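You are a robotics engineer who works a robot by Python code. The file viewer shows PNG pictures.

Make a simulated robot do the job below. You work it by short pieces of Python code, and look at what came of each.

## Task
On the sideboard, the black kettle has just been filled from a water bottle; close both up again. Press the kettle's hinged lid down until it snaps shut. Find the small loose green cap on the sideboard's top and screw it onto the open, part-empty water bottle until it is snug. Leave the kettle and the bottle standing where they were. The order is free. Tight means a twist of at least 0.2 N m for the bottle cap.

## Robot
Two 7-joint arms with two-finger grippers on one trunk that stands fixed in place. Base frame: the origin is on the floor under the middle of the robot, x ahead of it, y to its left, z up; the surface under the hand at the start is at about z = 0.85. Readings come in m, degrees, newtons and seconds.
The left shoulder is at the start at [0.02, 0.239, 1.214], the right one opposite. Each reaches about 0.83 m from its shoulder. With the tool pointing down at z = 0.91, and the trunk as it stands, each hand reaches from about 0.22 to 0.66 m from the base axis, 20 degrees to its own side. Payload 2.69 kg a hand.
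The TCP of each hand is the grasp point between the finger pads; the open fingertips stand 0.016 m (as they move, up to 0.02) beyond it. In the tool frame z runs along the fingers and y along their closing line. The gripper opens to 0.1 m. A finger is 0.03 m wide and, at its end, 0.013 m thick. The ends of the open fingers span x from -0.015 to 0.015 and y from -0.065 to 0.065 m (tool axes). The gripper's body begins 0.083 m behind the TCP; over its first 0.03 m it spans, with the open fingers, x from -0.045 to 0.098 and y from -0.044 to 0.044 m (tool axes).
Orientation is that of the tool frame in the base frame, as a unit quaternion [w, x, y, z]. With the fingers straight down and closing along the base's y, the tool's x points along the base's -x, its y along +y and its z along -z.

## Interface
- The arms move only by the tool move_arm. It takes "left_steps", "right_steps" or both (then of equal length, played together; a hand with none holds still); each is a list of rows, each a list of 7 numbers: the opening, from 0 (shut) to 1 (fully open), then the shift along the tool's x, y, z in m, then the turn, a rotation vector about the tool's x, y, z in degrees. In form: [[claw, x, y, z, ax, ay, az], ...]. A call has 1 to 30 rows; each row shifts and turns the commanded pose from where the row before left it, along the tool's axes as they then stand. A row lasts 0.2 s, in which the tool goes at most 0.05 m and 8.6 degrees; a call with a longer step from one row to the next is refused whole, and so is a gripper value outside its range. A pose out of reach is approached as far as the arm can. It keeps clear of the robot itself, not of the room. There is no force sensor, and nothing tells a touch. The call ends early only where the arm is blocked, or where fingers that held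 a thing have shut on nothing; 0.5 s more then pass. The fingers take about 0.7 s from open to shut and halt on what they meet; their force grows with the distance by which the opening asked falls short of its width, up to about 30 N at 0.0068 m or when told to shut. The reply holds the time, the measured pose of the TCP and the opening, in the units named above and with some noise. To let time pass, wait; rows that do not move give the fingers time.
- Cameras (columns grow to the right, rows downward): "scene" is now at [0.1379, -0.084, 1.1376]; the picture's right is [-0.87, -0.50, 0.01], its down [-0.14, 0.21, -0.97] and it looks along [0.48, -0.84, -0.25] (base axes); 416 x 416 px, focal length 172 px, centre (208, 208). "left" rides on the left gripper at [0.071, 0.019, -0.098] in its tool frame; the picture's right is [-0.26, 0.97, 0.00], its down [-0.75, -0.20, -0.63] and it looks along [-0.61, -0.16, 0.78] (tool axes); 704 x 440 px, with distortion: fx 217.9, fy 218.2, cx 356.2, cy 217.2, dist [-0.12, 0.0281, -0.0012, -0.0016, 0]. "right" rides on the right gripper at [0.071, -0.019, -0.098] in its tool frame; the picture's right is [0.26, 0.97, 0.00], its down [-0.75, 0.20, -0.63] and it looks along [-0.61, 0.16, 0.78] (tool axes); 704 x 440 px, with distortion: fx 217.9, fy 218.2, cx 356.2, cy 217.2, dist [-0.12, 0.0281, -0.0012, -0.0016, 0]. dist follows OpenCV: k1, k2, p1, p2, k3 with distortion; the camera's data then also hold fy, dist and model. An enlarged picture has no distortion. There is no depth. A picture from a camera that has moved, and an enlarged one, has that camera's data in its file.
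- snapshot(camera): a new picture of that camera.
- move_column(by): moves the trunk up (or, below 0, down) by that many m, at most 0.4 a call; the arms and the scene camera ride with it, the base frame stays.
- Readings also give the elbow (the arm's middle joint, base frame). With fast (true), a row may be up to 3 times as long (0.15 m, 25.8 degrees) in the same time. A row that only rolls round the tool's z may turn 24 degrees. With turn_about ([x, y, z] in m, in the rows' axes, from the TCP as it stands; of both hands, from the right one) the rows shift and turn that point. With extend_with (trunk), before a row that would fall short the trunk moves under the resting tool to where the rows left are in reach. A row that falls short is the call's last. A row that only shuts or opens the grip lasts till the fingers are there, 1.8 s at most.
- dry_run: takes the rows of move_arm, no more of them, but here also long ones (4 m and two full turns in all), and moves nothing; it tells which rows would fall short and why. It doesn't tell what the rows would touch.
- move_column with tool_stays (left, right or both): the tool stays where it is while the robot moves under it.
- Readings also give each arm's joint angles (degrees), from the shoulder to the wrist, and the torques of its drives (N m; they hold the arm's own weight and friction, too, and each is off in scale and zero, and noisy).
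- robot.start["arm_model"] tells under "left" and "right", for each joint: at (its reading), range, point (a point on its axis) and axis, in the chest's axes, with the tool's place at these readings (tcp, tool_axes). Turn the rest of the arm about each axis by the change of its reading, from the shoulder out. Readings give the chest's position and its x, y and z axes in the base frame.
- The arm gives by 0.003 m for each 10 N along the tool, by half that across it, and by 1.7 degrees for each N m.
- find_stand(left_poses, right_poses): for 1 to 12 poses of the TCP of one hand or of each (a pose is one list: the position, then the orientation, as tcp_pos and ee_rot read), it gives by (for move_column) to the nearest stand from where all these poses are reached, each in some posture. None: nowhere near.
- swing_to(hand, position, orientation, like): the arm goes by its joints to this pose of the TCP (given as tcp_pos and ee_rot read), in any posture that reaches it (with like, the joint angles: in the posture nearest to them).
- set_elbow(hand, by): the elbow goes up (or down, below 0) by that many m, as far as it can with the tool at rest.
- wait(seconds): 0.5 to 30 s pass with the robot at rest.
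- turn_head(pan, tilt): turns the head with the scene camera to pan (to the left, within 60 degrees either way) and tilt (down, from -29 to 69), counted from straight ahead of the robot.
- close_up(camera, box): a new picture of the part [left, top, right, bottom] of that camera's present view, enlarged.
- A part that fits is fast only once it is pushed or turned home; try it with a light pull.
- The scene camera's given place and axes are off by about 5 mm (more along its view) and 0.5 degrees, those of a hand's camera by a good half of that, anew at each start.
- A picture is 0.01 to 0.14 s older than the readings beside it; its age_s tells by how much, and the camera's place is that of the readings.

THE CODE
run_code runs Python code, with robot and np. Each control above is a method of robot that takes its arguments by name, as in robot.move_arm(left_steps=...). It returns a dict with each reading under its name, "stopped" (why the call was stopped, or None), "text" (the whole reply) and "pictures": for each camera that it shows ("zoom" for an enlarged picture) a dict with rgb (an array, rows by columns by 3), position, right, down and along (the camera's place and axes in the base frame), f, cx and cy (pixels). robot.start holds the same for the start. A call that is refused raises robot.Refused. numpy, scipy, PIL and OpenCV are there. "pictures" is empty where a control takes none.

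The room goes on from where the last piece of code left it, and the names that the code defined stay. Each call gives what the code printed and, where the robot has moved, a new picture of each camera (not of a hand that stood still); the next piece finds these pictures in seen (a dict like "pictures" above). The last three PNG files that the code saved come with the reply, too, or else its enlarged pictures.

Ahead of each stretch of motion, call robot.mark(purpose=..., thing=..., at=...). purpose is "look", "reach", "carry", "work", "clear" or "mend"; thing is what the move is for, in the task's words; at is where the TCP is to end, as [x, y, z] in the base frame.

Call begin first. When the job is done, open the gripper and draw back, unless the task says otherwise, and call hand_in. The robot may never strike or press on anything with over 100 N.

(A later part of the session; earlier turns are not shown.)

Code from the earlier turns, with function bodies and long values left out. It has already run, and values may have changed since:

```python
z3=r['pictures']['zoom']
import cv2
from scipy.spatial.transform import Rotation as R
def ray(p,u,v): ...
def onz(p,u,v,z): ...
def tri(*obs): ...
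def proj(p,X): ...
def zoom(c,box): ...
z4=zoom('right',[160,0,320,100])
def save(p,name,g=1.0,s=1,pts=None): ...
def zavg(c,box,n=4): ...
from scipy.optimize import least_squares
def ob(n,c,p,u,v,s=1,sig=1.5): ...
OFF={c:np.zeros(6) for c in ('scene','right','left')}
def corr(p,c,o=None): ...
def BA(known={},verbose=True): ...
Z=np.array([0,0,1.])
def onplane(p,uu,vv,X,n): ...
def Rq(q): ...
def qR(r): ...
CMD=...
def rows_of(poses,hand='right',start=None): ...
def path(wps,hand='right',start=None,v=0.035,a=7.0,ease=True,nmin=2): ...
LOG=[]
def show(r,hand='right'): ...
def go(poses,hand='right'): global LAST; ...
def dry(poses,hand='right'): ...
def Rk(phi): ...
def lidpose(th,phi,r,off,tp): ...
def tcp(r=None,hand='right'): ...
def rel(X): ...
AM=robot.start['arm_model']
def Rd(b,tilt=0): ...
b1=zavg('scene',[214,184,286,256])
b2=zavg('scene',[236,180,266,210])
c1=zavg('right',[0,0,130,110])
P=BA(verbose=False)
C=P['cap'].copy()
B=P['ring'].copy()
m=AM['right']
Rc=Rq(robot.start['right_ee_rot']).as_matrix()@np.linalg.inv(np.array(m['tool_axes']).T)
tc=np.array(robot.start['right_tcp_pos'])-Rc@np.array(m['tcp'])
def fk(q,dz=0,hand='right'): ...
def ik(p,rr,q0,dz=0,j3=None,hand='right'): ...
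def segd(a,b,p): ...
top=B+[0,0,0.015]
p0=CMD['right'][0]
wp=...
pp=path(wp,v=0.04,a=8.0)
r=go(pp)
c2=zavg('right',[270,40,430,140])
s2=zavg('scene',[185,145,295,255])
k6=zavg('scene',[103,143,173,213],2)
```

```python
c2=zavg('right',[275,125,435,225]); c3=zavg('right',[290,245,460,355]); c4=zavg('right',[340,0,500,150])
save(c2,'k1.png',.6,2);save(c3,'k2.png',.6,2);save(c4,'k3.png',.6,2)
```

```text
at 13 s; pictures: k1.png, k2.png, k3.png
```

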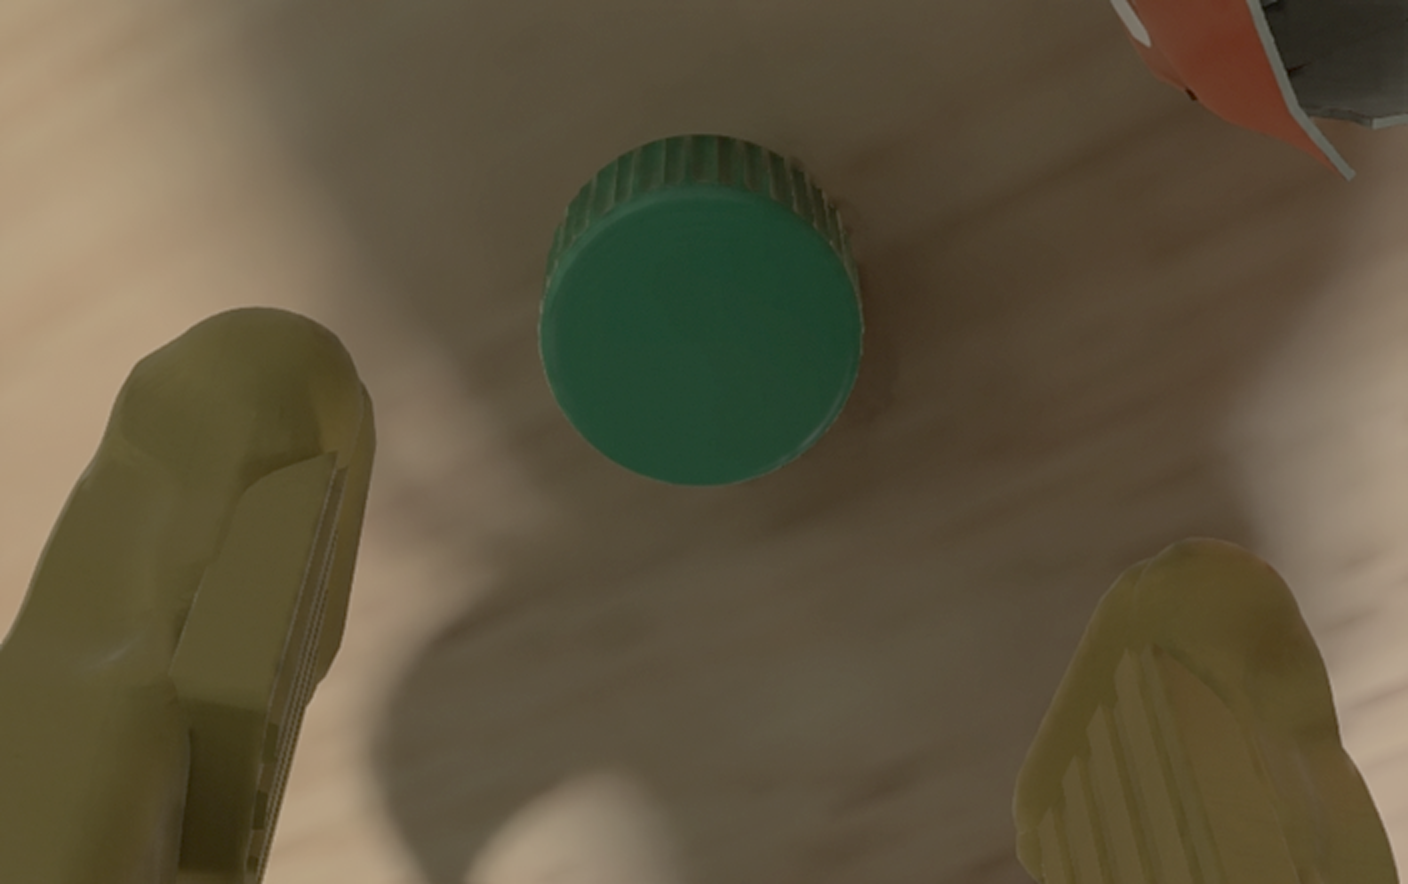

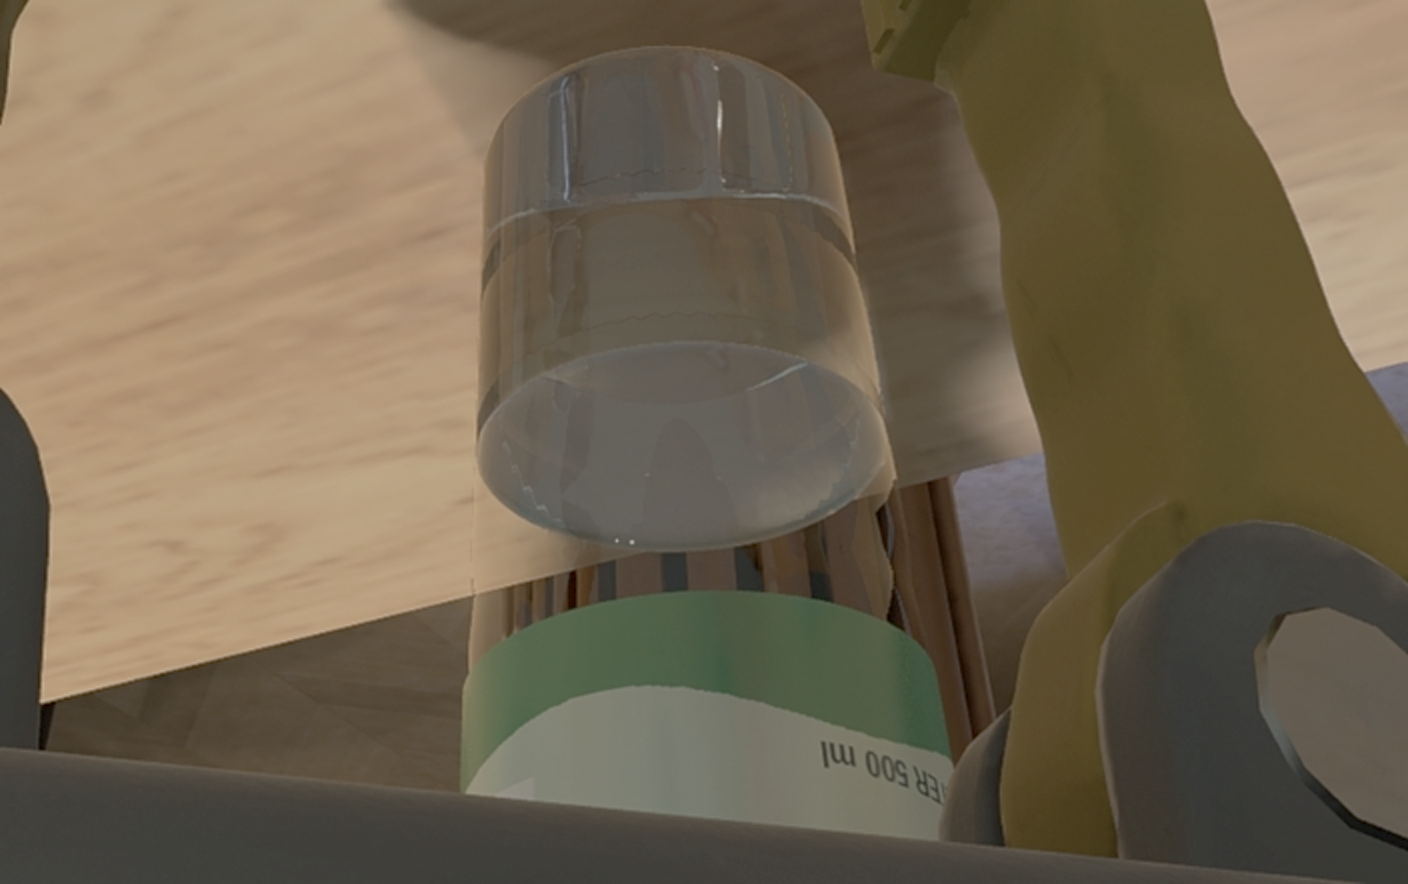

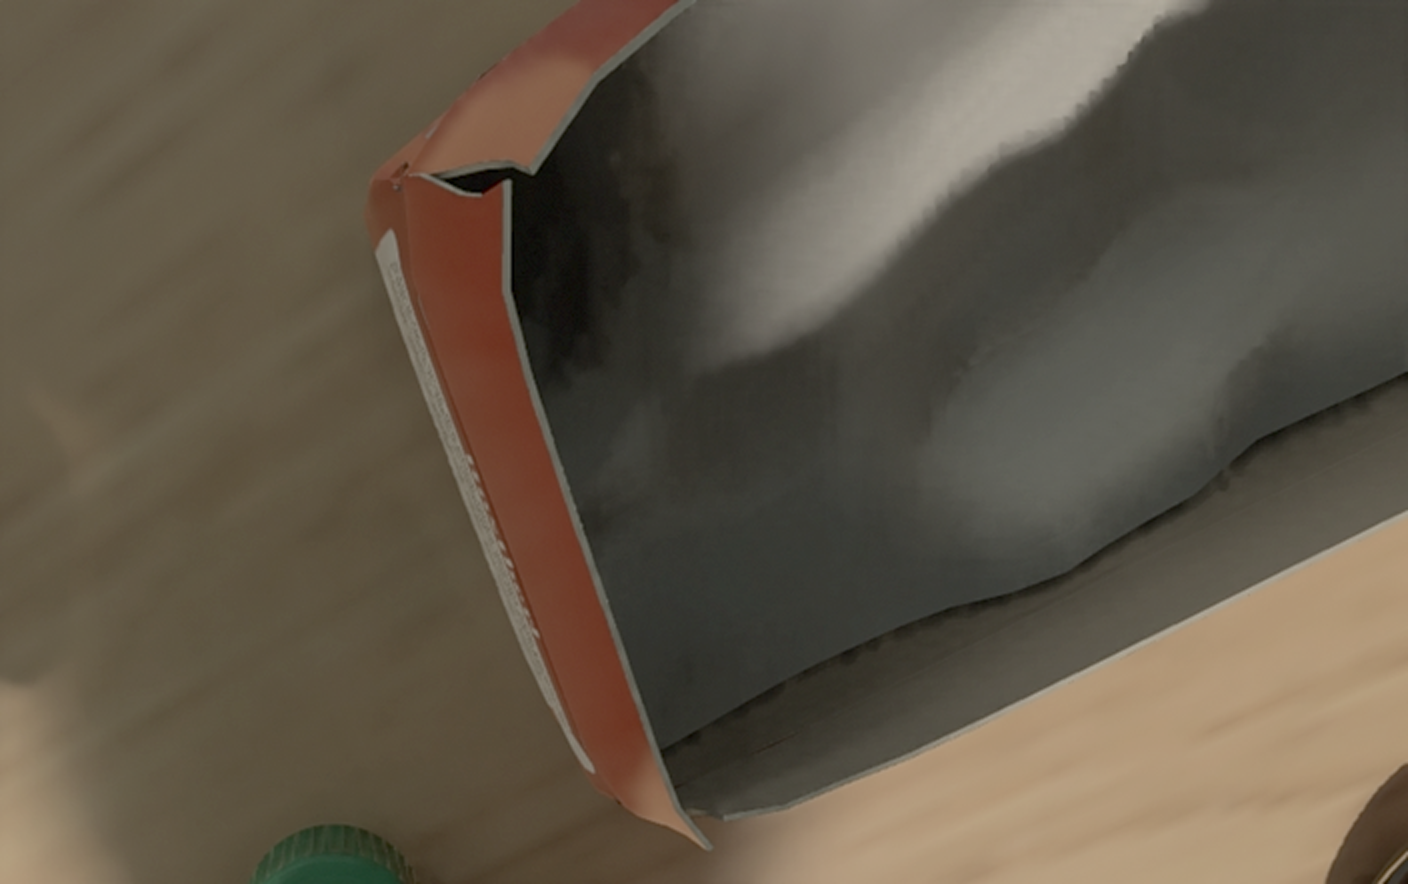

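```python
ob('cap','right',c2,701,338,2)
ob('wat','right',c3,682,455,2,3);ob('wat','scene',b1,391,587,2,1.5)
ob('tt1','right',c4,710,849,2,5); ob('tt2','right',c4,507,182,2,8)
ob('lab1','right',c4,593,773,2,3); ob('lab1','right',c1,35,140,1,2)
ob('lab2','right',c4,392,230,2,4); ob('lab2','right',c1,230,354,1,2)
P=BA(verbose=True)
C=P['cap'].copy(); B=P['ring'].copy()
def circ(c,r,n=48,M=np.eye(3)):
    t=np.linspace(0,2*np.pi,n,endpoint=False); return c+(np.stack([np.cos(t),np.sin(t),0*t],1)*r)@M.T
pts=np.vstack([circ(C-[0,0,.001],.0152),circ(C-[0,0,.012],.0152)])
save(corr(c2,'right'),'k1.png',.6,2,pts);save(corr(c1,'right'),'k2.png',.6,2,pts)
```

```text
scene [0.0068 0.0026 0.0134] [-0.4296  0.0678  0.3385]
right [-0.0005  0.     -0.0038] [-0.0578  0.122   0.1675]
left [0.0018 0.0005 0.0025] [ 0.0163  0.1214 -0.0032]
cap [ 0.3422 -0.7478  0.8595] +- [0.0008 0.0007 0.002 ]
cor [ 1.0372 -0.3075  0.8347] +- [0.0133 0.0038 0.0105]
hA [ 0.6517 -0.5283  1.0463] +- [0.0015 0.0012 0.0017]
hB [ 0.6701 -0.5063  1.0463] +- [0.0016 0.0012 0.0017]
lA [ 0.6233 -0.5385  1.1501] +- [0.0022 0.0022 0.0015]
lB [ 0.6803 -0.4794  1.1499] +- [0.0018 0.0011 0.0014]
lab1 [ 0.3234 -0.792   0.8912] +- [0.0009 0.001  0.0021]
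lab2 [ 0.3618 -0.8307  0.8907] +- [0.0008 0.0012 0.0022]
ring [ 0.2777 -0.6125  1.0466] +- [0.0011 0.0041 0.0024]
sp [ 0.5627 -0.4166  1.0424] +- [0.0021 0.0017 0.0022]
t1 [ 0.2656 -0.9227  0.9277] +- [0.0014 0.0086 0.0043]
t2 [ 0.2357 -0.8845  0.928 ] +- [0.0017 0.0101 0.0045]
tb1 [ 0.3219 -0.7888  0.8494] +- [0.0011 0.0018 0.0024]
tb2 [ 0.363  -0.832   0.8481] +- [0.0012 0.0033 0.0033]
tt1 [ 0.3215 -0.7969  0.9276] +- [0.0012 0.0011 0.0022]
tt2 [ 0.3564 -0.8329  0.9271] +- [0.0008 0.0013 0.002 ]
wat [ 0.2784 -0.6105  0.9044] +- [0.0014 0.0021 0.0017]
[('hA', 'scene', [0.5, -0.1]), ('hA', 'right', [0.1, 0.3]), ('hA', 'left', [0.3, -0.1]), ('hB', 'scene', [-0.6, 0.4]), ('hB', 'right', [-0.0, 0.1]), ('hB', 'left', [-0.6, -0.1]), ('lA', 'scene', [0.4, -0.3]), ('lA', 'left', [0.2, 0.2]), ('lB', 'scene', [-0.4, 0.1]), ('lB', 'right', [-0.3, -0.7]), ('sp', 'scene', [1.8, -0.0]), ('sp', 'right', [0.6, 0.8]), ('sp', 'left', [1.0, 0.2]), ('cap', 'right', [0.7, -0.7]), ('cap', 'left', [-0.6, 1.0]), ('cap', 'scene', [0.5, 0.2]), ('ring', 'left', [0.3, 0.1]), ('ring', 'scene', [0.7, -0.4]), ('t1', 'left', [-0.1, -0.0]), ('t1', 'scene', [-0.2, 0.1]), ('t2', 'left', [-0.3, -0.2]), ('t2', 'scene', [-0.5, 0.3]), ('lA', 'right', [0.0, -0.2]), ('lB', 'right', [0.1, 0.5]), ('cor', 'right', [-0.1, 0.2]), ('cor', 'right', [-0.1, -0.8]), ('cor', 'left', [-0.0, 0.5]), ('cap', 'right', [0.4, 0.8]), ('tb1', 'right', [-0.3, 0.4]), ('tb1', 'left', [0.6, -1.2]), ('tb1', 'scene', [-0.5, 0.1]), ('tb2', 'right', [-0.1, 0.1]), ('tb2', 'left', [0.2, -0.1]), ('tt2', 'right', [-0.0, -0.3]), ('tt2', 'left', [0.0, 0.6]), ('tt1', 'left', [-0.3, -0.2]), ('tt1', 'scene', [0.5, -0.0]), ('cap', 'right', [0.2, 0.2]), ('wat', 'right', [0.4, 0.0]), ('wat', 'scene', [-0.3, 0.0]), ('tt1', 'right', [-0.5, -0.1]), ('tt2',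 'right', [-0.2, -0.3]), ('lab1', 'right', [-0.6, -0.4]), ('lab1', 'right', [-0.2, -0.2]), ('lab2', 'right', [-0.1, -0.1]), ('lab2', 'right', [-0.0, -0.1])]
at 13 s; pictures: k1.png, k2.png
```

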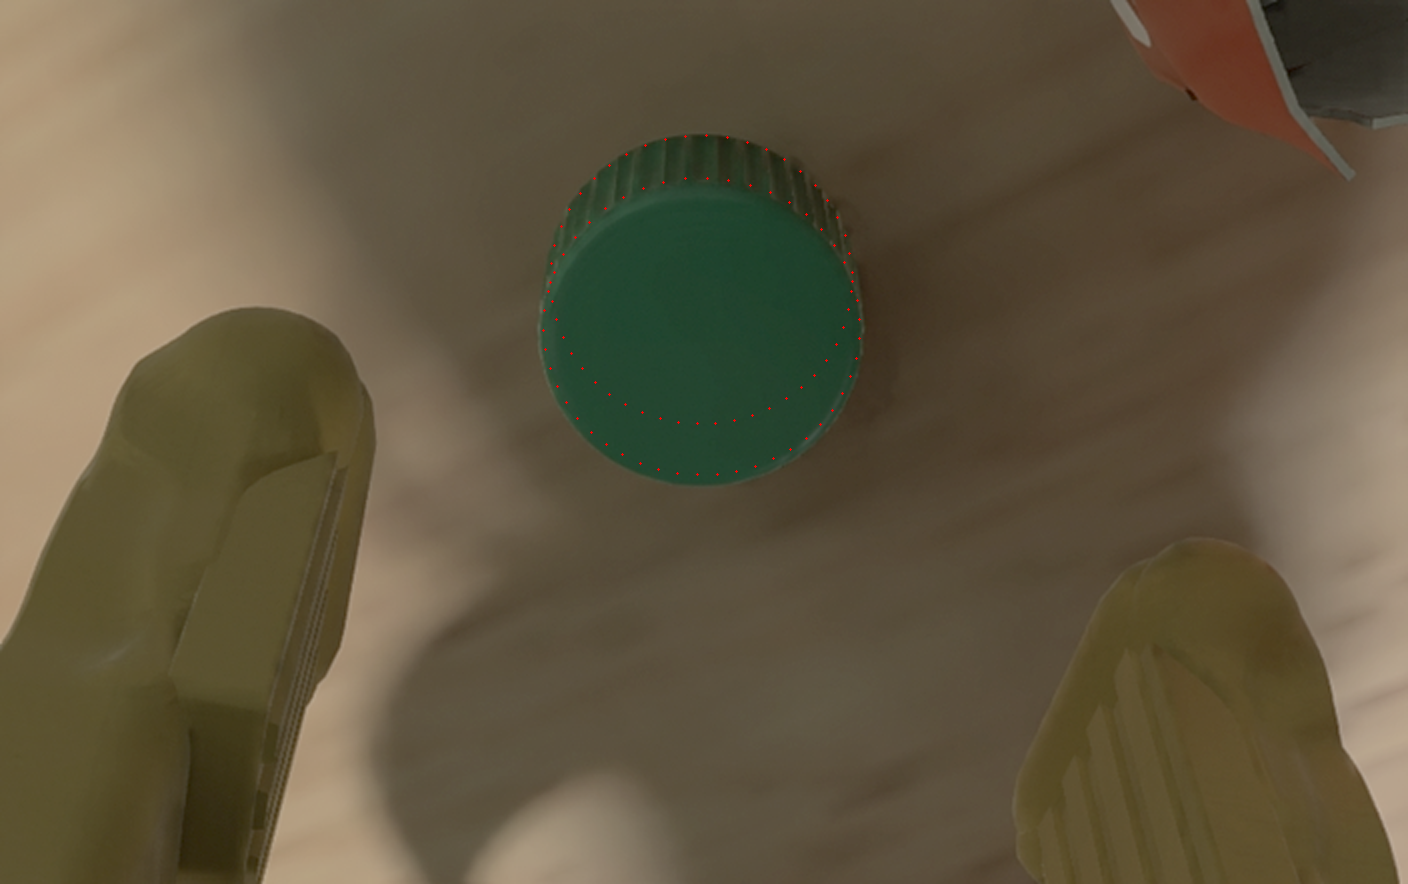

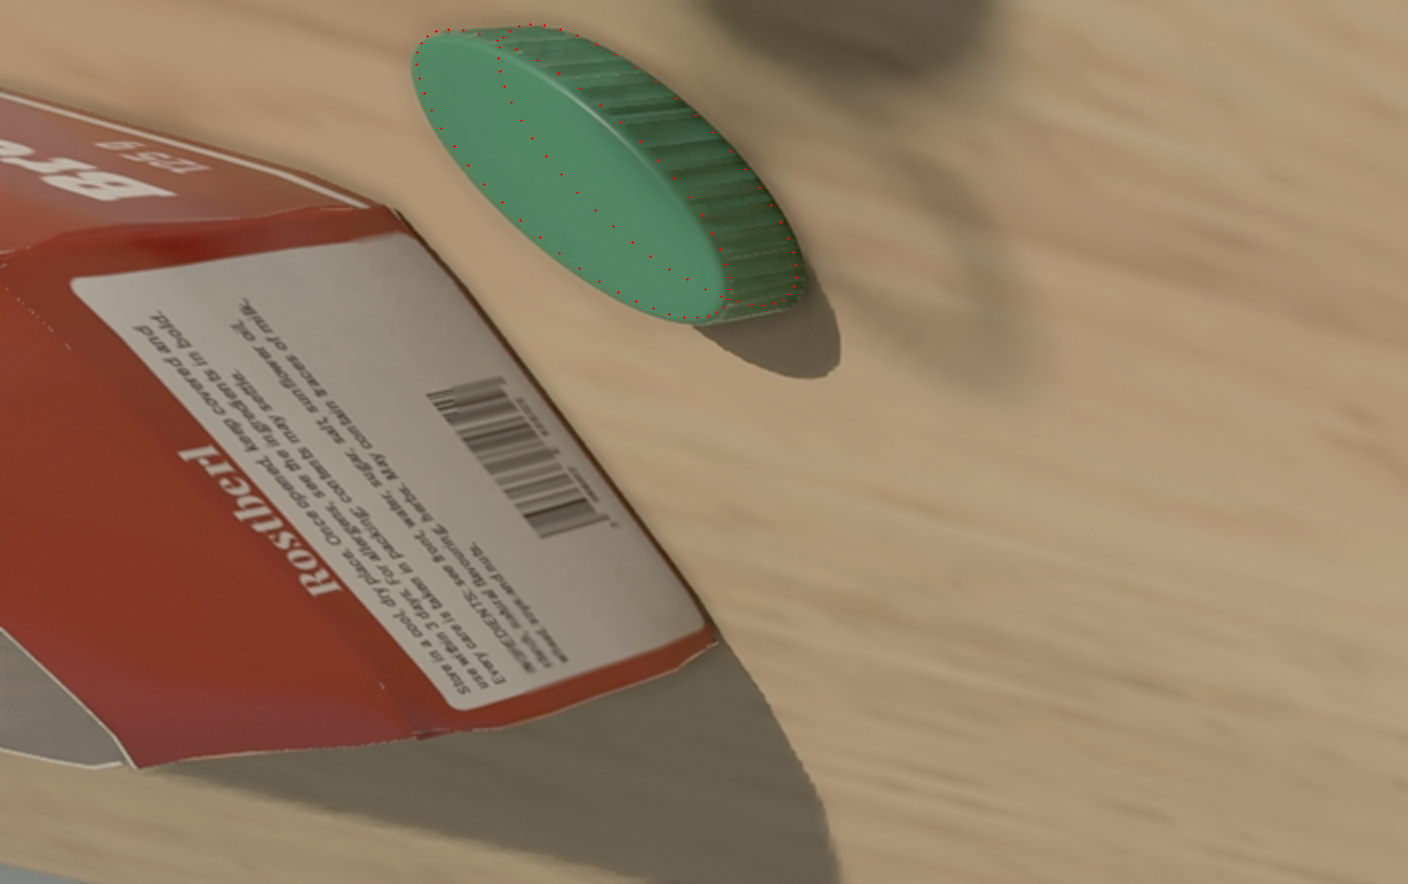

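```python
C=np.array([0.3422,-0.7475,0.860])
tgt=(np.array([C[0]+0.002,C[1]+0.0003,0.868]),Rd(278),0.44)
r=go(path([tgt],v=0.018))
c5=zavg('right',[275,125,435,225]); s3=zavg('scene',[214,184,286,256]); s4=zavg('scene',[226,218,256,248])
save(c5,'k1.png',.6,2);save(s3,'k2.png',.6,2);save(s4,'k3.png',.6,2)
```

```text
t 14.4 stop None pos [ 0.3413 -0.7473  0.8695] err mm [-2.9 -0.1  1.5] rot err [-0.08 -0.09  0.3 ] gap 0.0431
  q [99.0, 63.6, 7.5, 36.1, -17.4, -58.9, -151.4] tau [10.04, -2.96, 1.43, -3.5, 0.05, 0.0, -0.06] elbow [0.1666, -0.5258, 1.2091] chest [0.0207, 0.0004, 1.2143]
at 14 s; pictures: scene, right, k1.png, k2.png, k3.png
```

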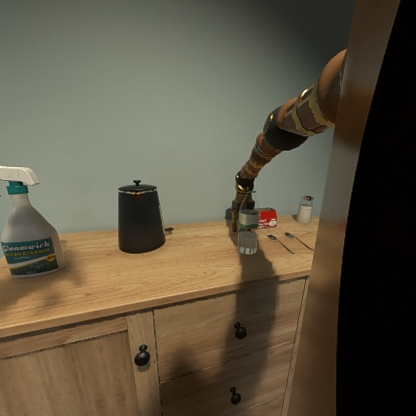

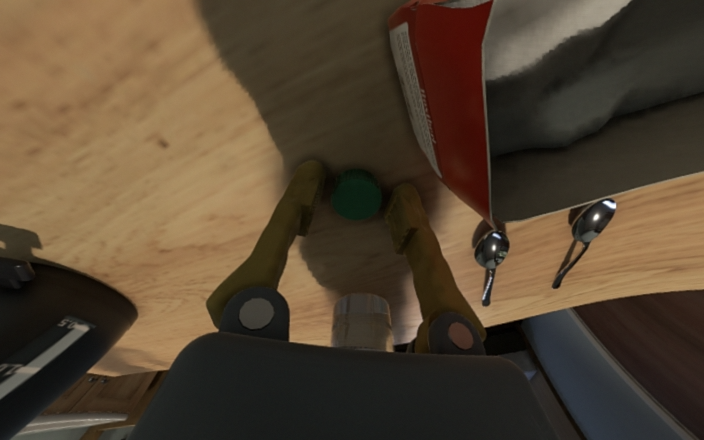

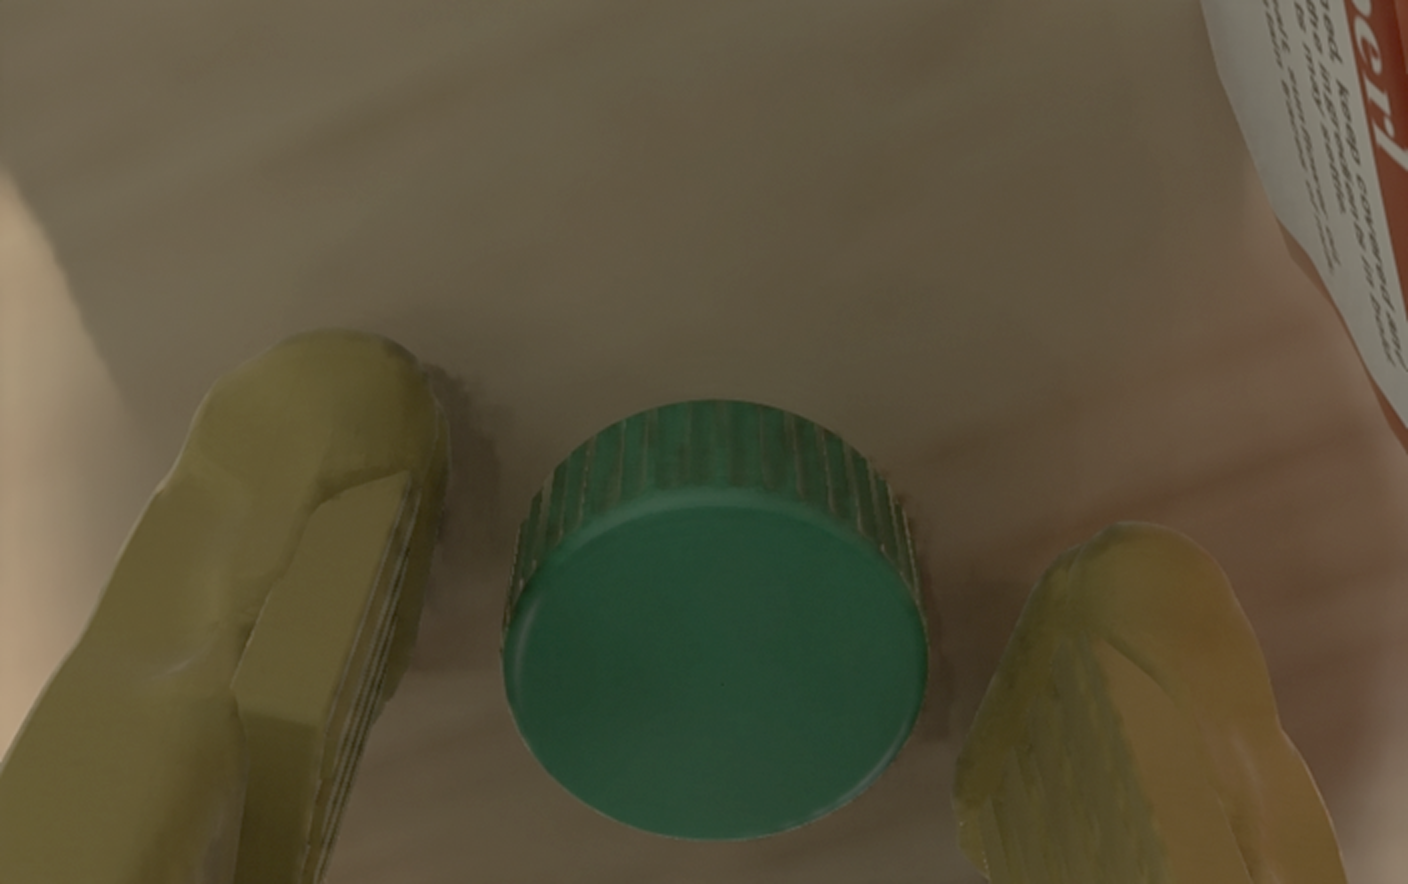

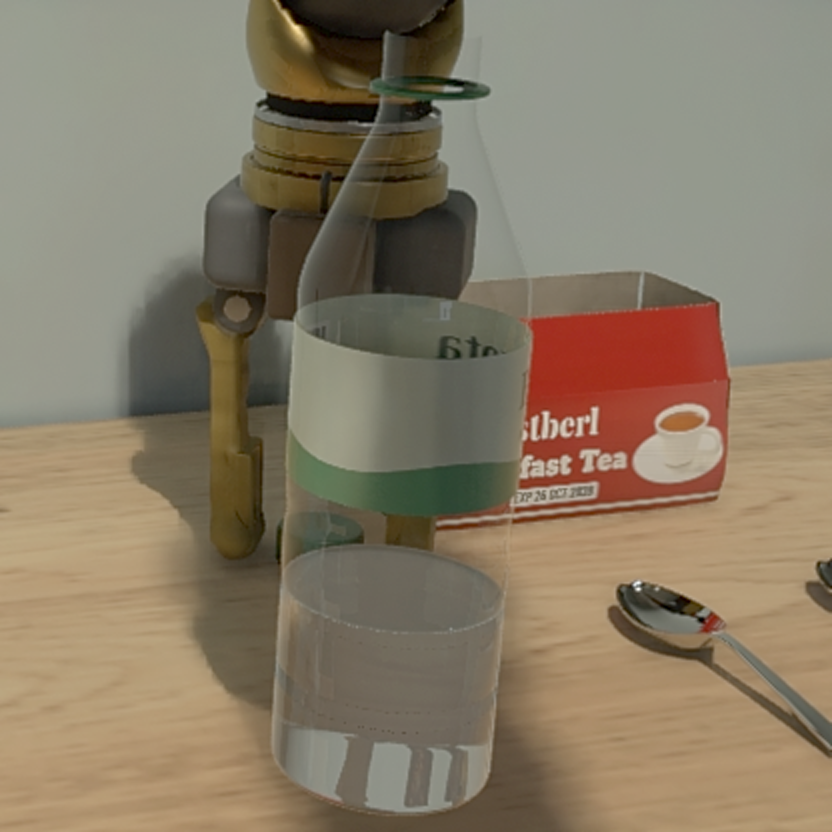

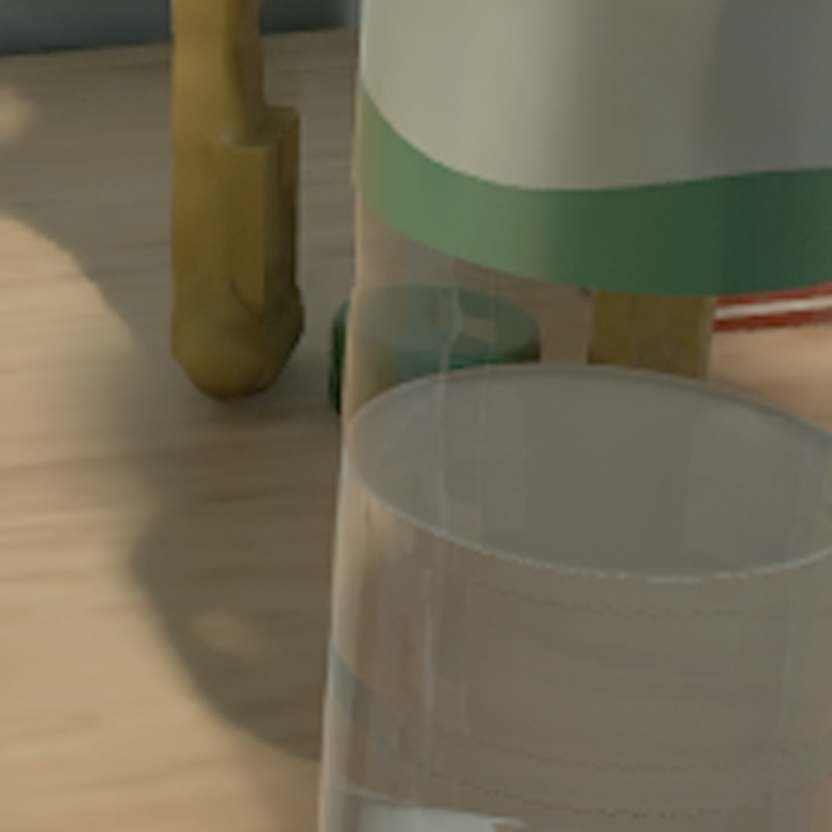

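```python
def green_mask(p,th=12):
    im=cv2.GaussianBlur(np.asarray(p['rgb']).astype(float),(0,0),0.8)
    return ((im[...,1]-im[...,0])/(im.sum(2)+10)*100>th*0.4).astype(np.uint8)
def outline(p,th=12,near=None):
    m=cv2.morphologyEx(green_mask(p,th),cv2.MORPH_OPEN,np.ones((3,3),np.uint8))
    cs,_=cv2.findContours(m,cv2.RETR_EXTERNAL,cv2.CHAIN_APPROX_NONE)
    return max(cs,key=cv2.contourArea)[:,0].astype(float)
from scipy.spatial import ConvexHull
def sil_res(p,pts3,pix):
    h=ConvexHull(proj(p,pts3)); return (pix@h.equations[:,:2].T+h.equations[:,2]).max(1)
def capmodel(c,r,h,M=np.eye(3)):  # c = centre of the lower edge
    n=M[:,2]; return np.vstack([circ(c,r,90,M),circ(c+n*(h-.0012),r,90,M),circ(c+n*h,r-.0012,90,M)])
views=[(z4,1),(c1,1),(c2,1),(c5,1)]
ol=[outline(p)[::4] for p,_ in views]
def f(x):
    o=OFF['right']+x[5:11]
    return np.concatenate([sil_res(corr(p,'right',o),capmodel(x[:3],x[3],x[4]),q)/np.sqrt(len(q))*2 for (p,_),q in zip(views,ol)]+[x[5:8]/.001,x[8:11]/.002])
s=least_squares(f,np.r_[C[0],C[1],.849,.0155,.0125,np.zeros(6)],x_scale=.001,diff_step=None); print(s.x,s.cost)
p,rr=tcp(); print('cap in tool',rr.inv().apply(s.x[:3]-p))
CR,CH=s.x[3],s.x[4]; offR=OFF['right']+s.x[5:11]
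ft=np.array([[x,y,z] for x in (-.015,0,.015) for y in (-.0215,.0215,-.03,.03) for z in (.011,)])
save(corr(c5,'right',offR),'k1.png',.6,2,np.vstack([capmodel(s.x[:3],CR,CH),p+rr.apply(ft)]))
```

```text
[ 0.3441 -0.7472  0.8488  0.0149  0.0142 -0.0015 -0.0006  0.0003 -0.0026
  0.0015 -0.0005] 50.69514669511112
cap in tool [ 0.0003 -0.0028  0.0207]
at 14 s; pictures: k1.png
```

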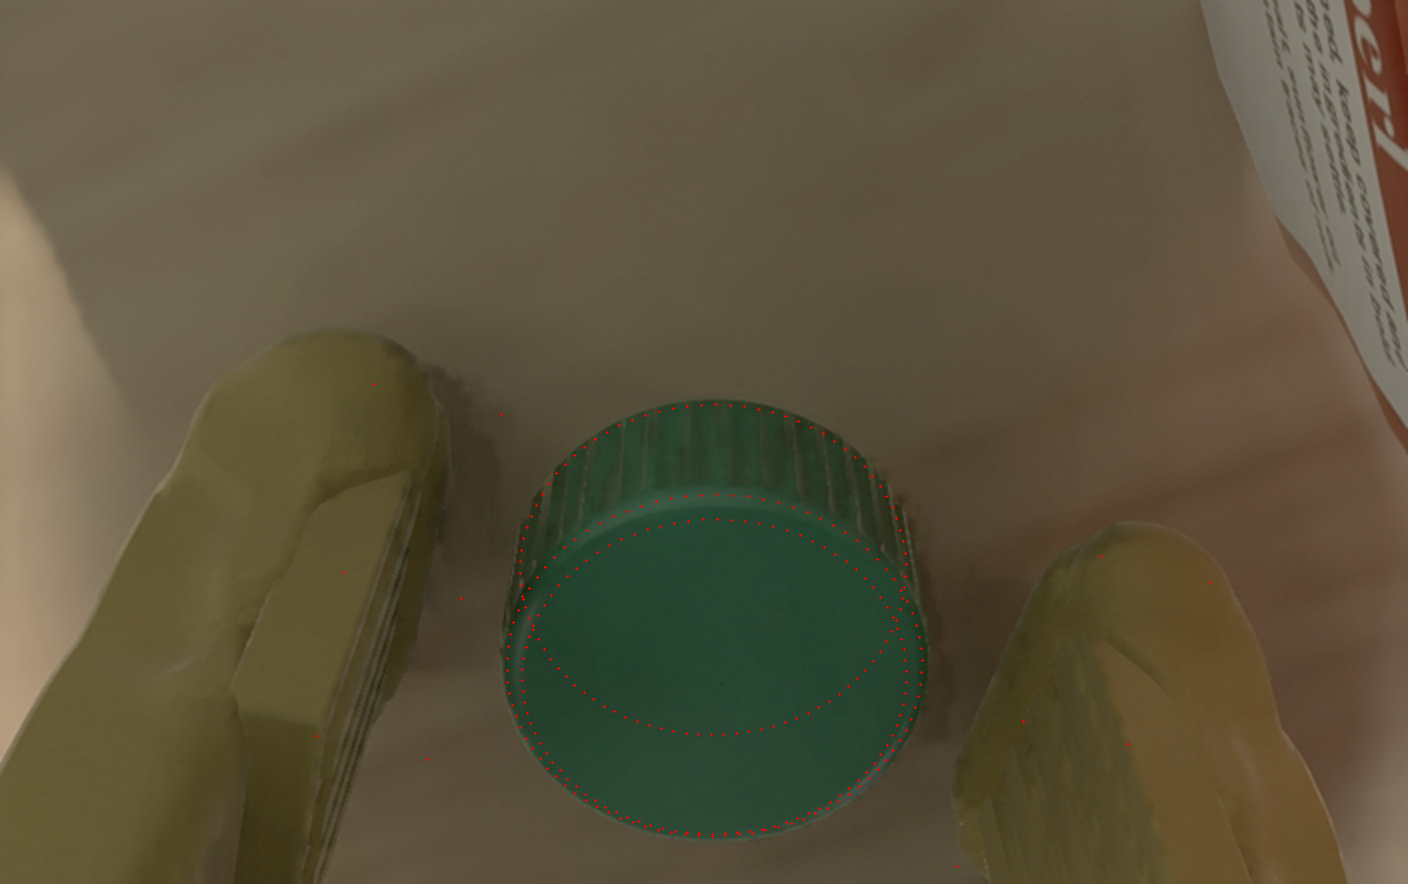

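```python
p0,r0,_=CMD['right']; p1=p0+[0.001,0.0001,0.0006]
r=go([(p1,r0,0.36),(p1,r0,0.28),(p1,r0,0.0)])
c6=zavg('right',[275,125,435,225]); s4=zavg('scene',[226,218,256,248])
save(c6,'k1.png',.6,2);save(s4,'k2.png',.6,2)
```

```text
t 15.5 stop None pos [ 0.3425 -0.7474  0.8694] err mm [-2.7 -0.3  0.8] rot err [-0.05 -0.41 -0.03] gap 0.0305
  q [98.6, 63.5, 7.9, 35.7, -17.1, -59.3, -151.8] tau [9.77, -1.09, 1.12, -4.44, -0.21, -0.29, -0.09] elbow [0.169, -0.525, 1.2059] chest [0.0215, 0.0009, 1.2132]
at 16 s; pictures: scene, right, k1.png, k2.png
```

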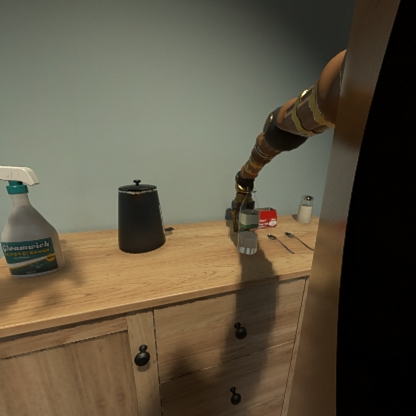

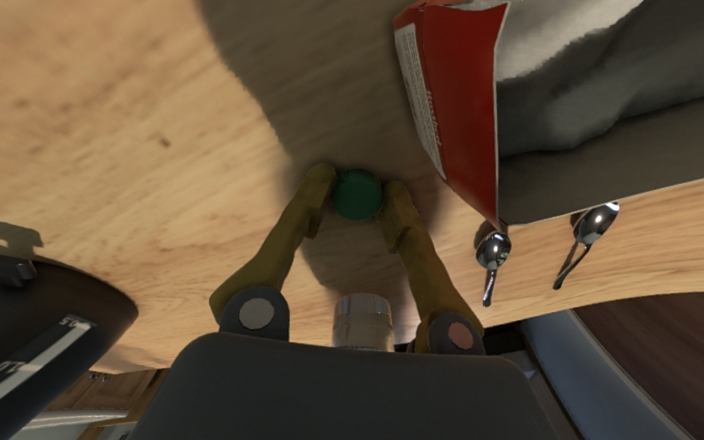

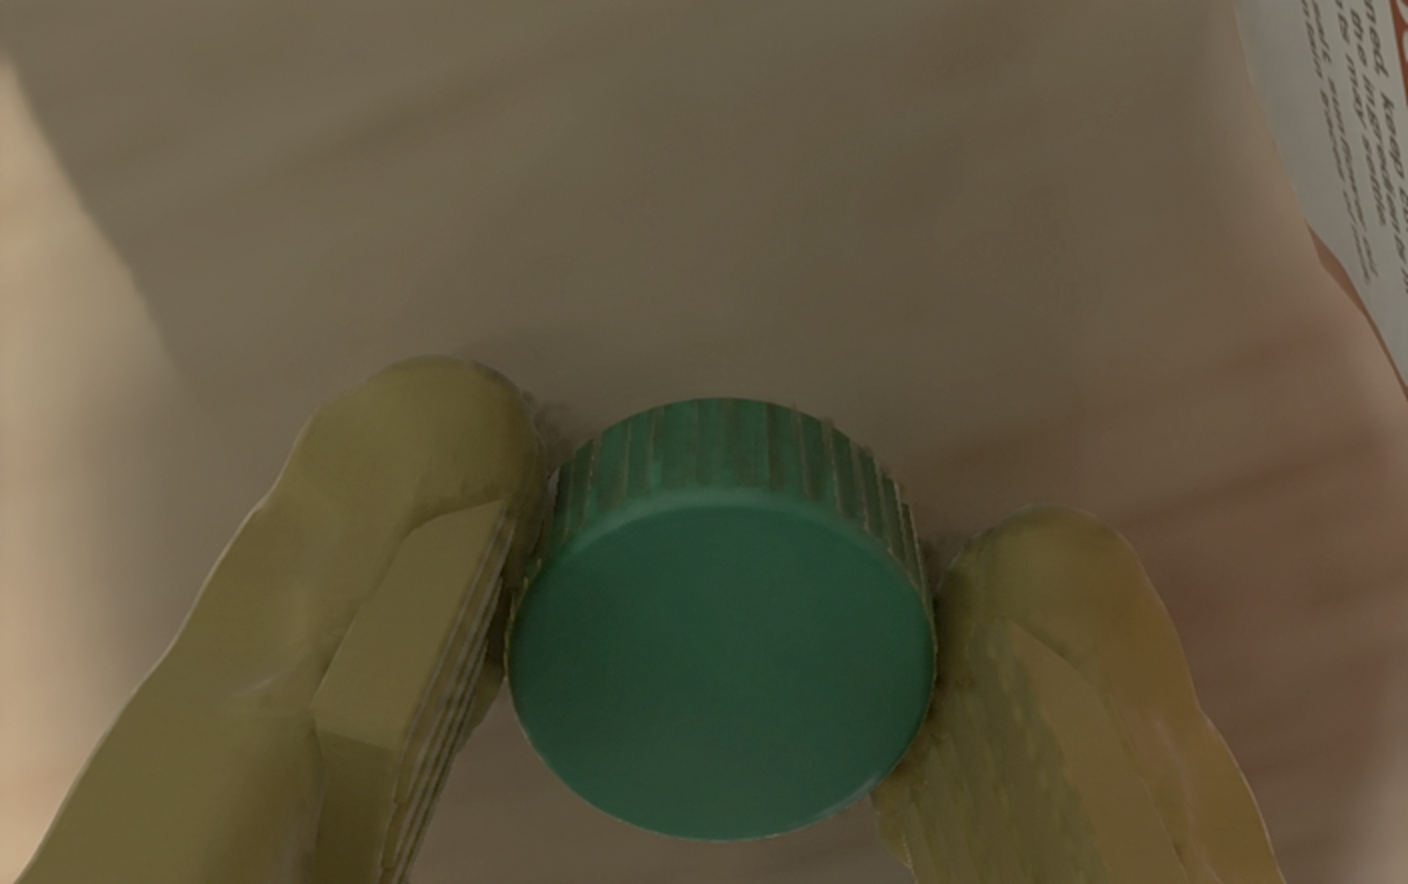

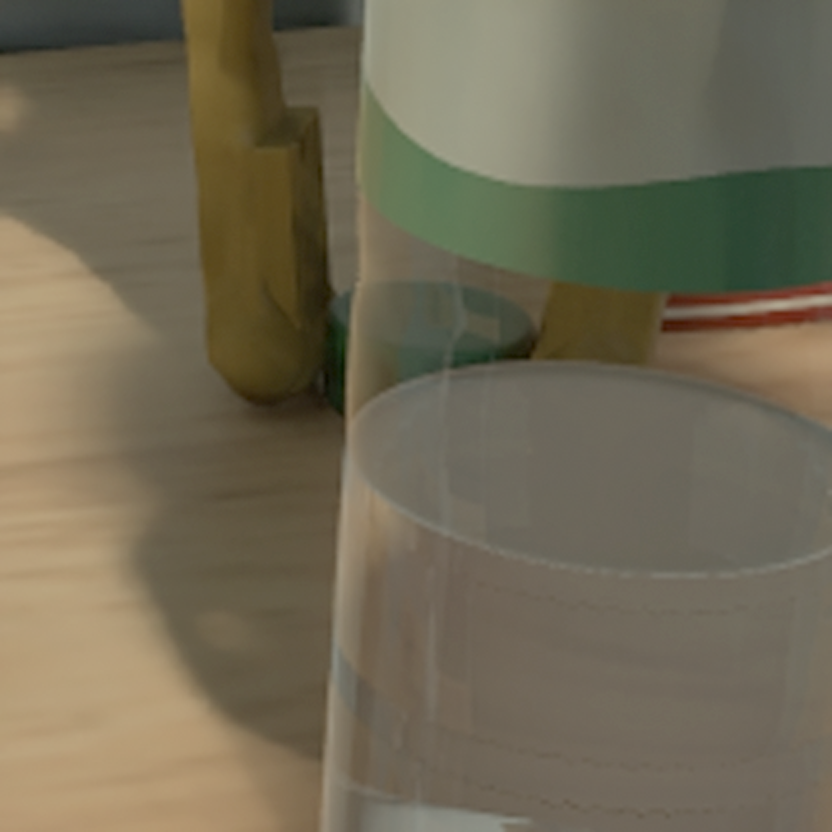

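```python
for j3 in (-30,-15,0,15):
    q,e=ik(np.array([B[0],B[1],1.09]),Rd(278),np.array([150,60,0,80,0,-70,-150.]),0,j3); print(np.round(q),e)
p0=CMD['right'][0]
wp=[(p0+[0,0.003,0.07],Rd(278),0),(np.array([0.332,-0.72,1.05]),Rd(279),0),(np.array([0.305,-0.665,1.108]),Rd(280),0),(np.array([B[0]+0.002,B[1]+0.001,1.103]),Rd(280),0)]
pp=path(wp,v=0.035); dry(pp)
robot.mark(purpose='carry',thing='green cap',at=[float(B[0]),float(B[1]),1.073])
r=go(pp)
c7=zavg('right',[275,125,435,225]); s5=zavg('scene',[231,168,271,208]); c8=zavg('right',[240,60,480,240])
save(c7,'k1.png',.6,2);save(s5,'k2.png',.7,2);save(c8,'k3.png',.6,2)
```

```text
[ 200.   55.  -40.   99.  -58.  -71. -113.] 0.025415061281897078
[ 200.   55.  -40.   99.  -59.  -71. -113.] 0.062478669817678245
[ 200.   55.  -40.   99.  -59.  -71. -113.] 0.0995937021319726
[ 200.   55.  -40.   99.  -59.  -71. -113.] 0.13673911367695357
every row is in reach
t 19.2 stop None pos [ 0.2782 -0.6115  1.1035] err mm [-1.5  0.   0.5] rot err [0.   0.   0.02] gap 0.0305
  q [169.5, 30.6, -49.5, 98.1, -12.7, -51.5, -147.5] tau [7.68, -11.79, 1.3, -5.25, -0.09, 0.04, -0.06] elbow [0.0838, -0.4248, 1.4715] chest [0.0214, 0.0005, 1.2134]
at 19 s; pictures: scene, right, k1.png, k2.png, k3.png
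```

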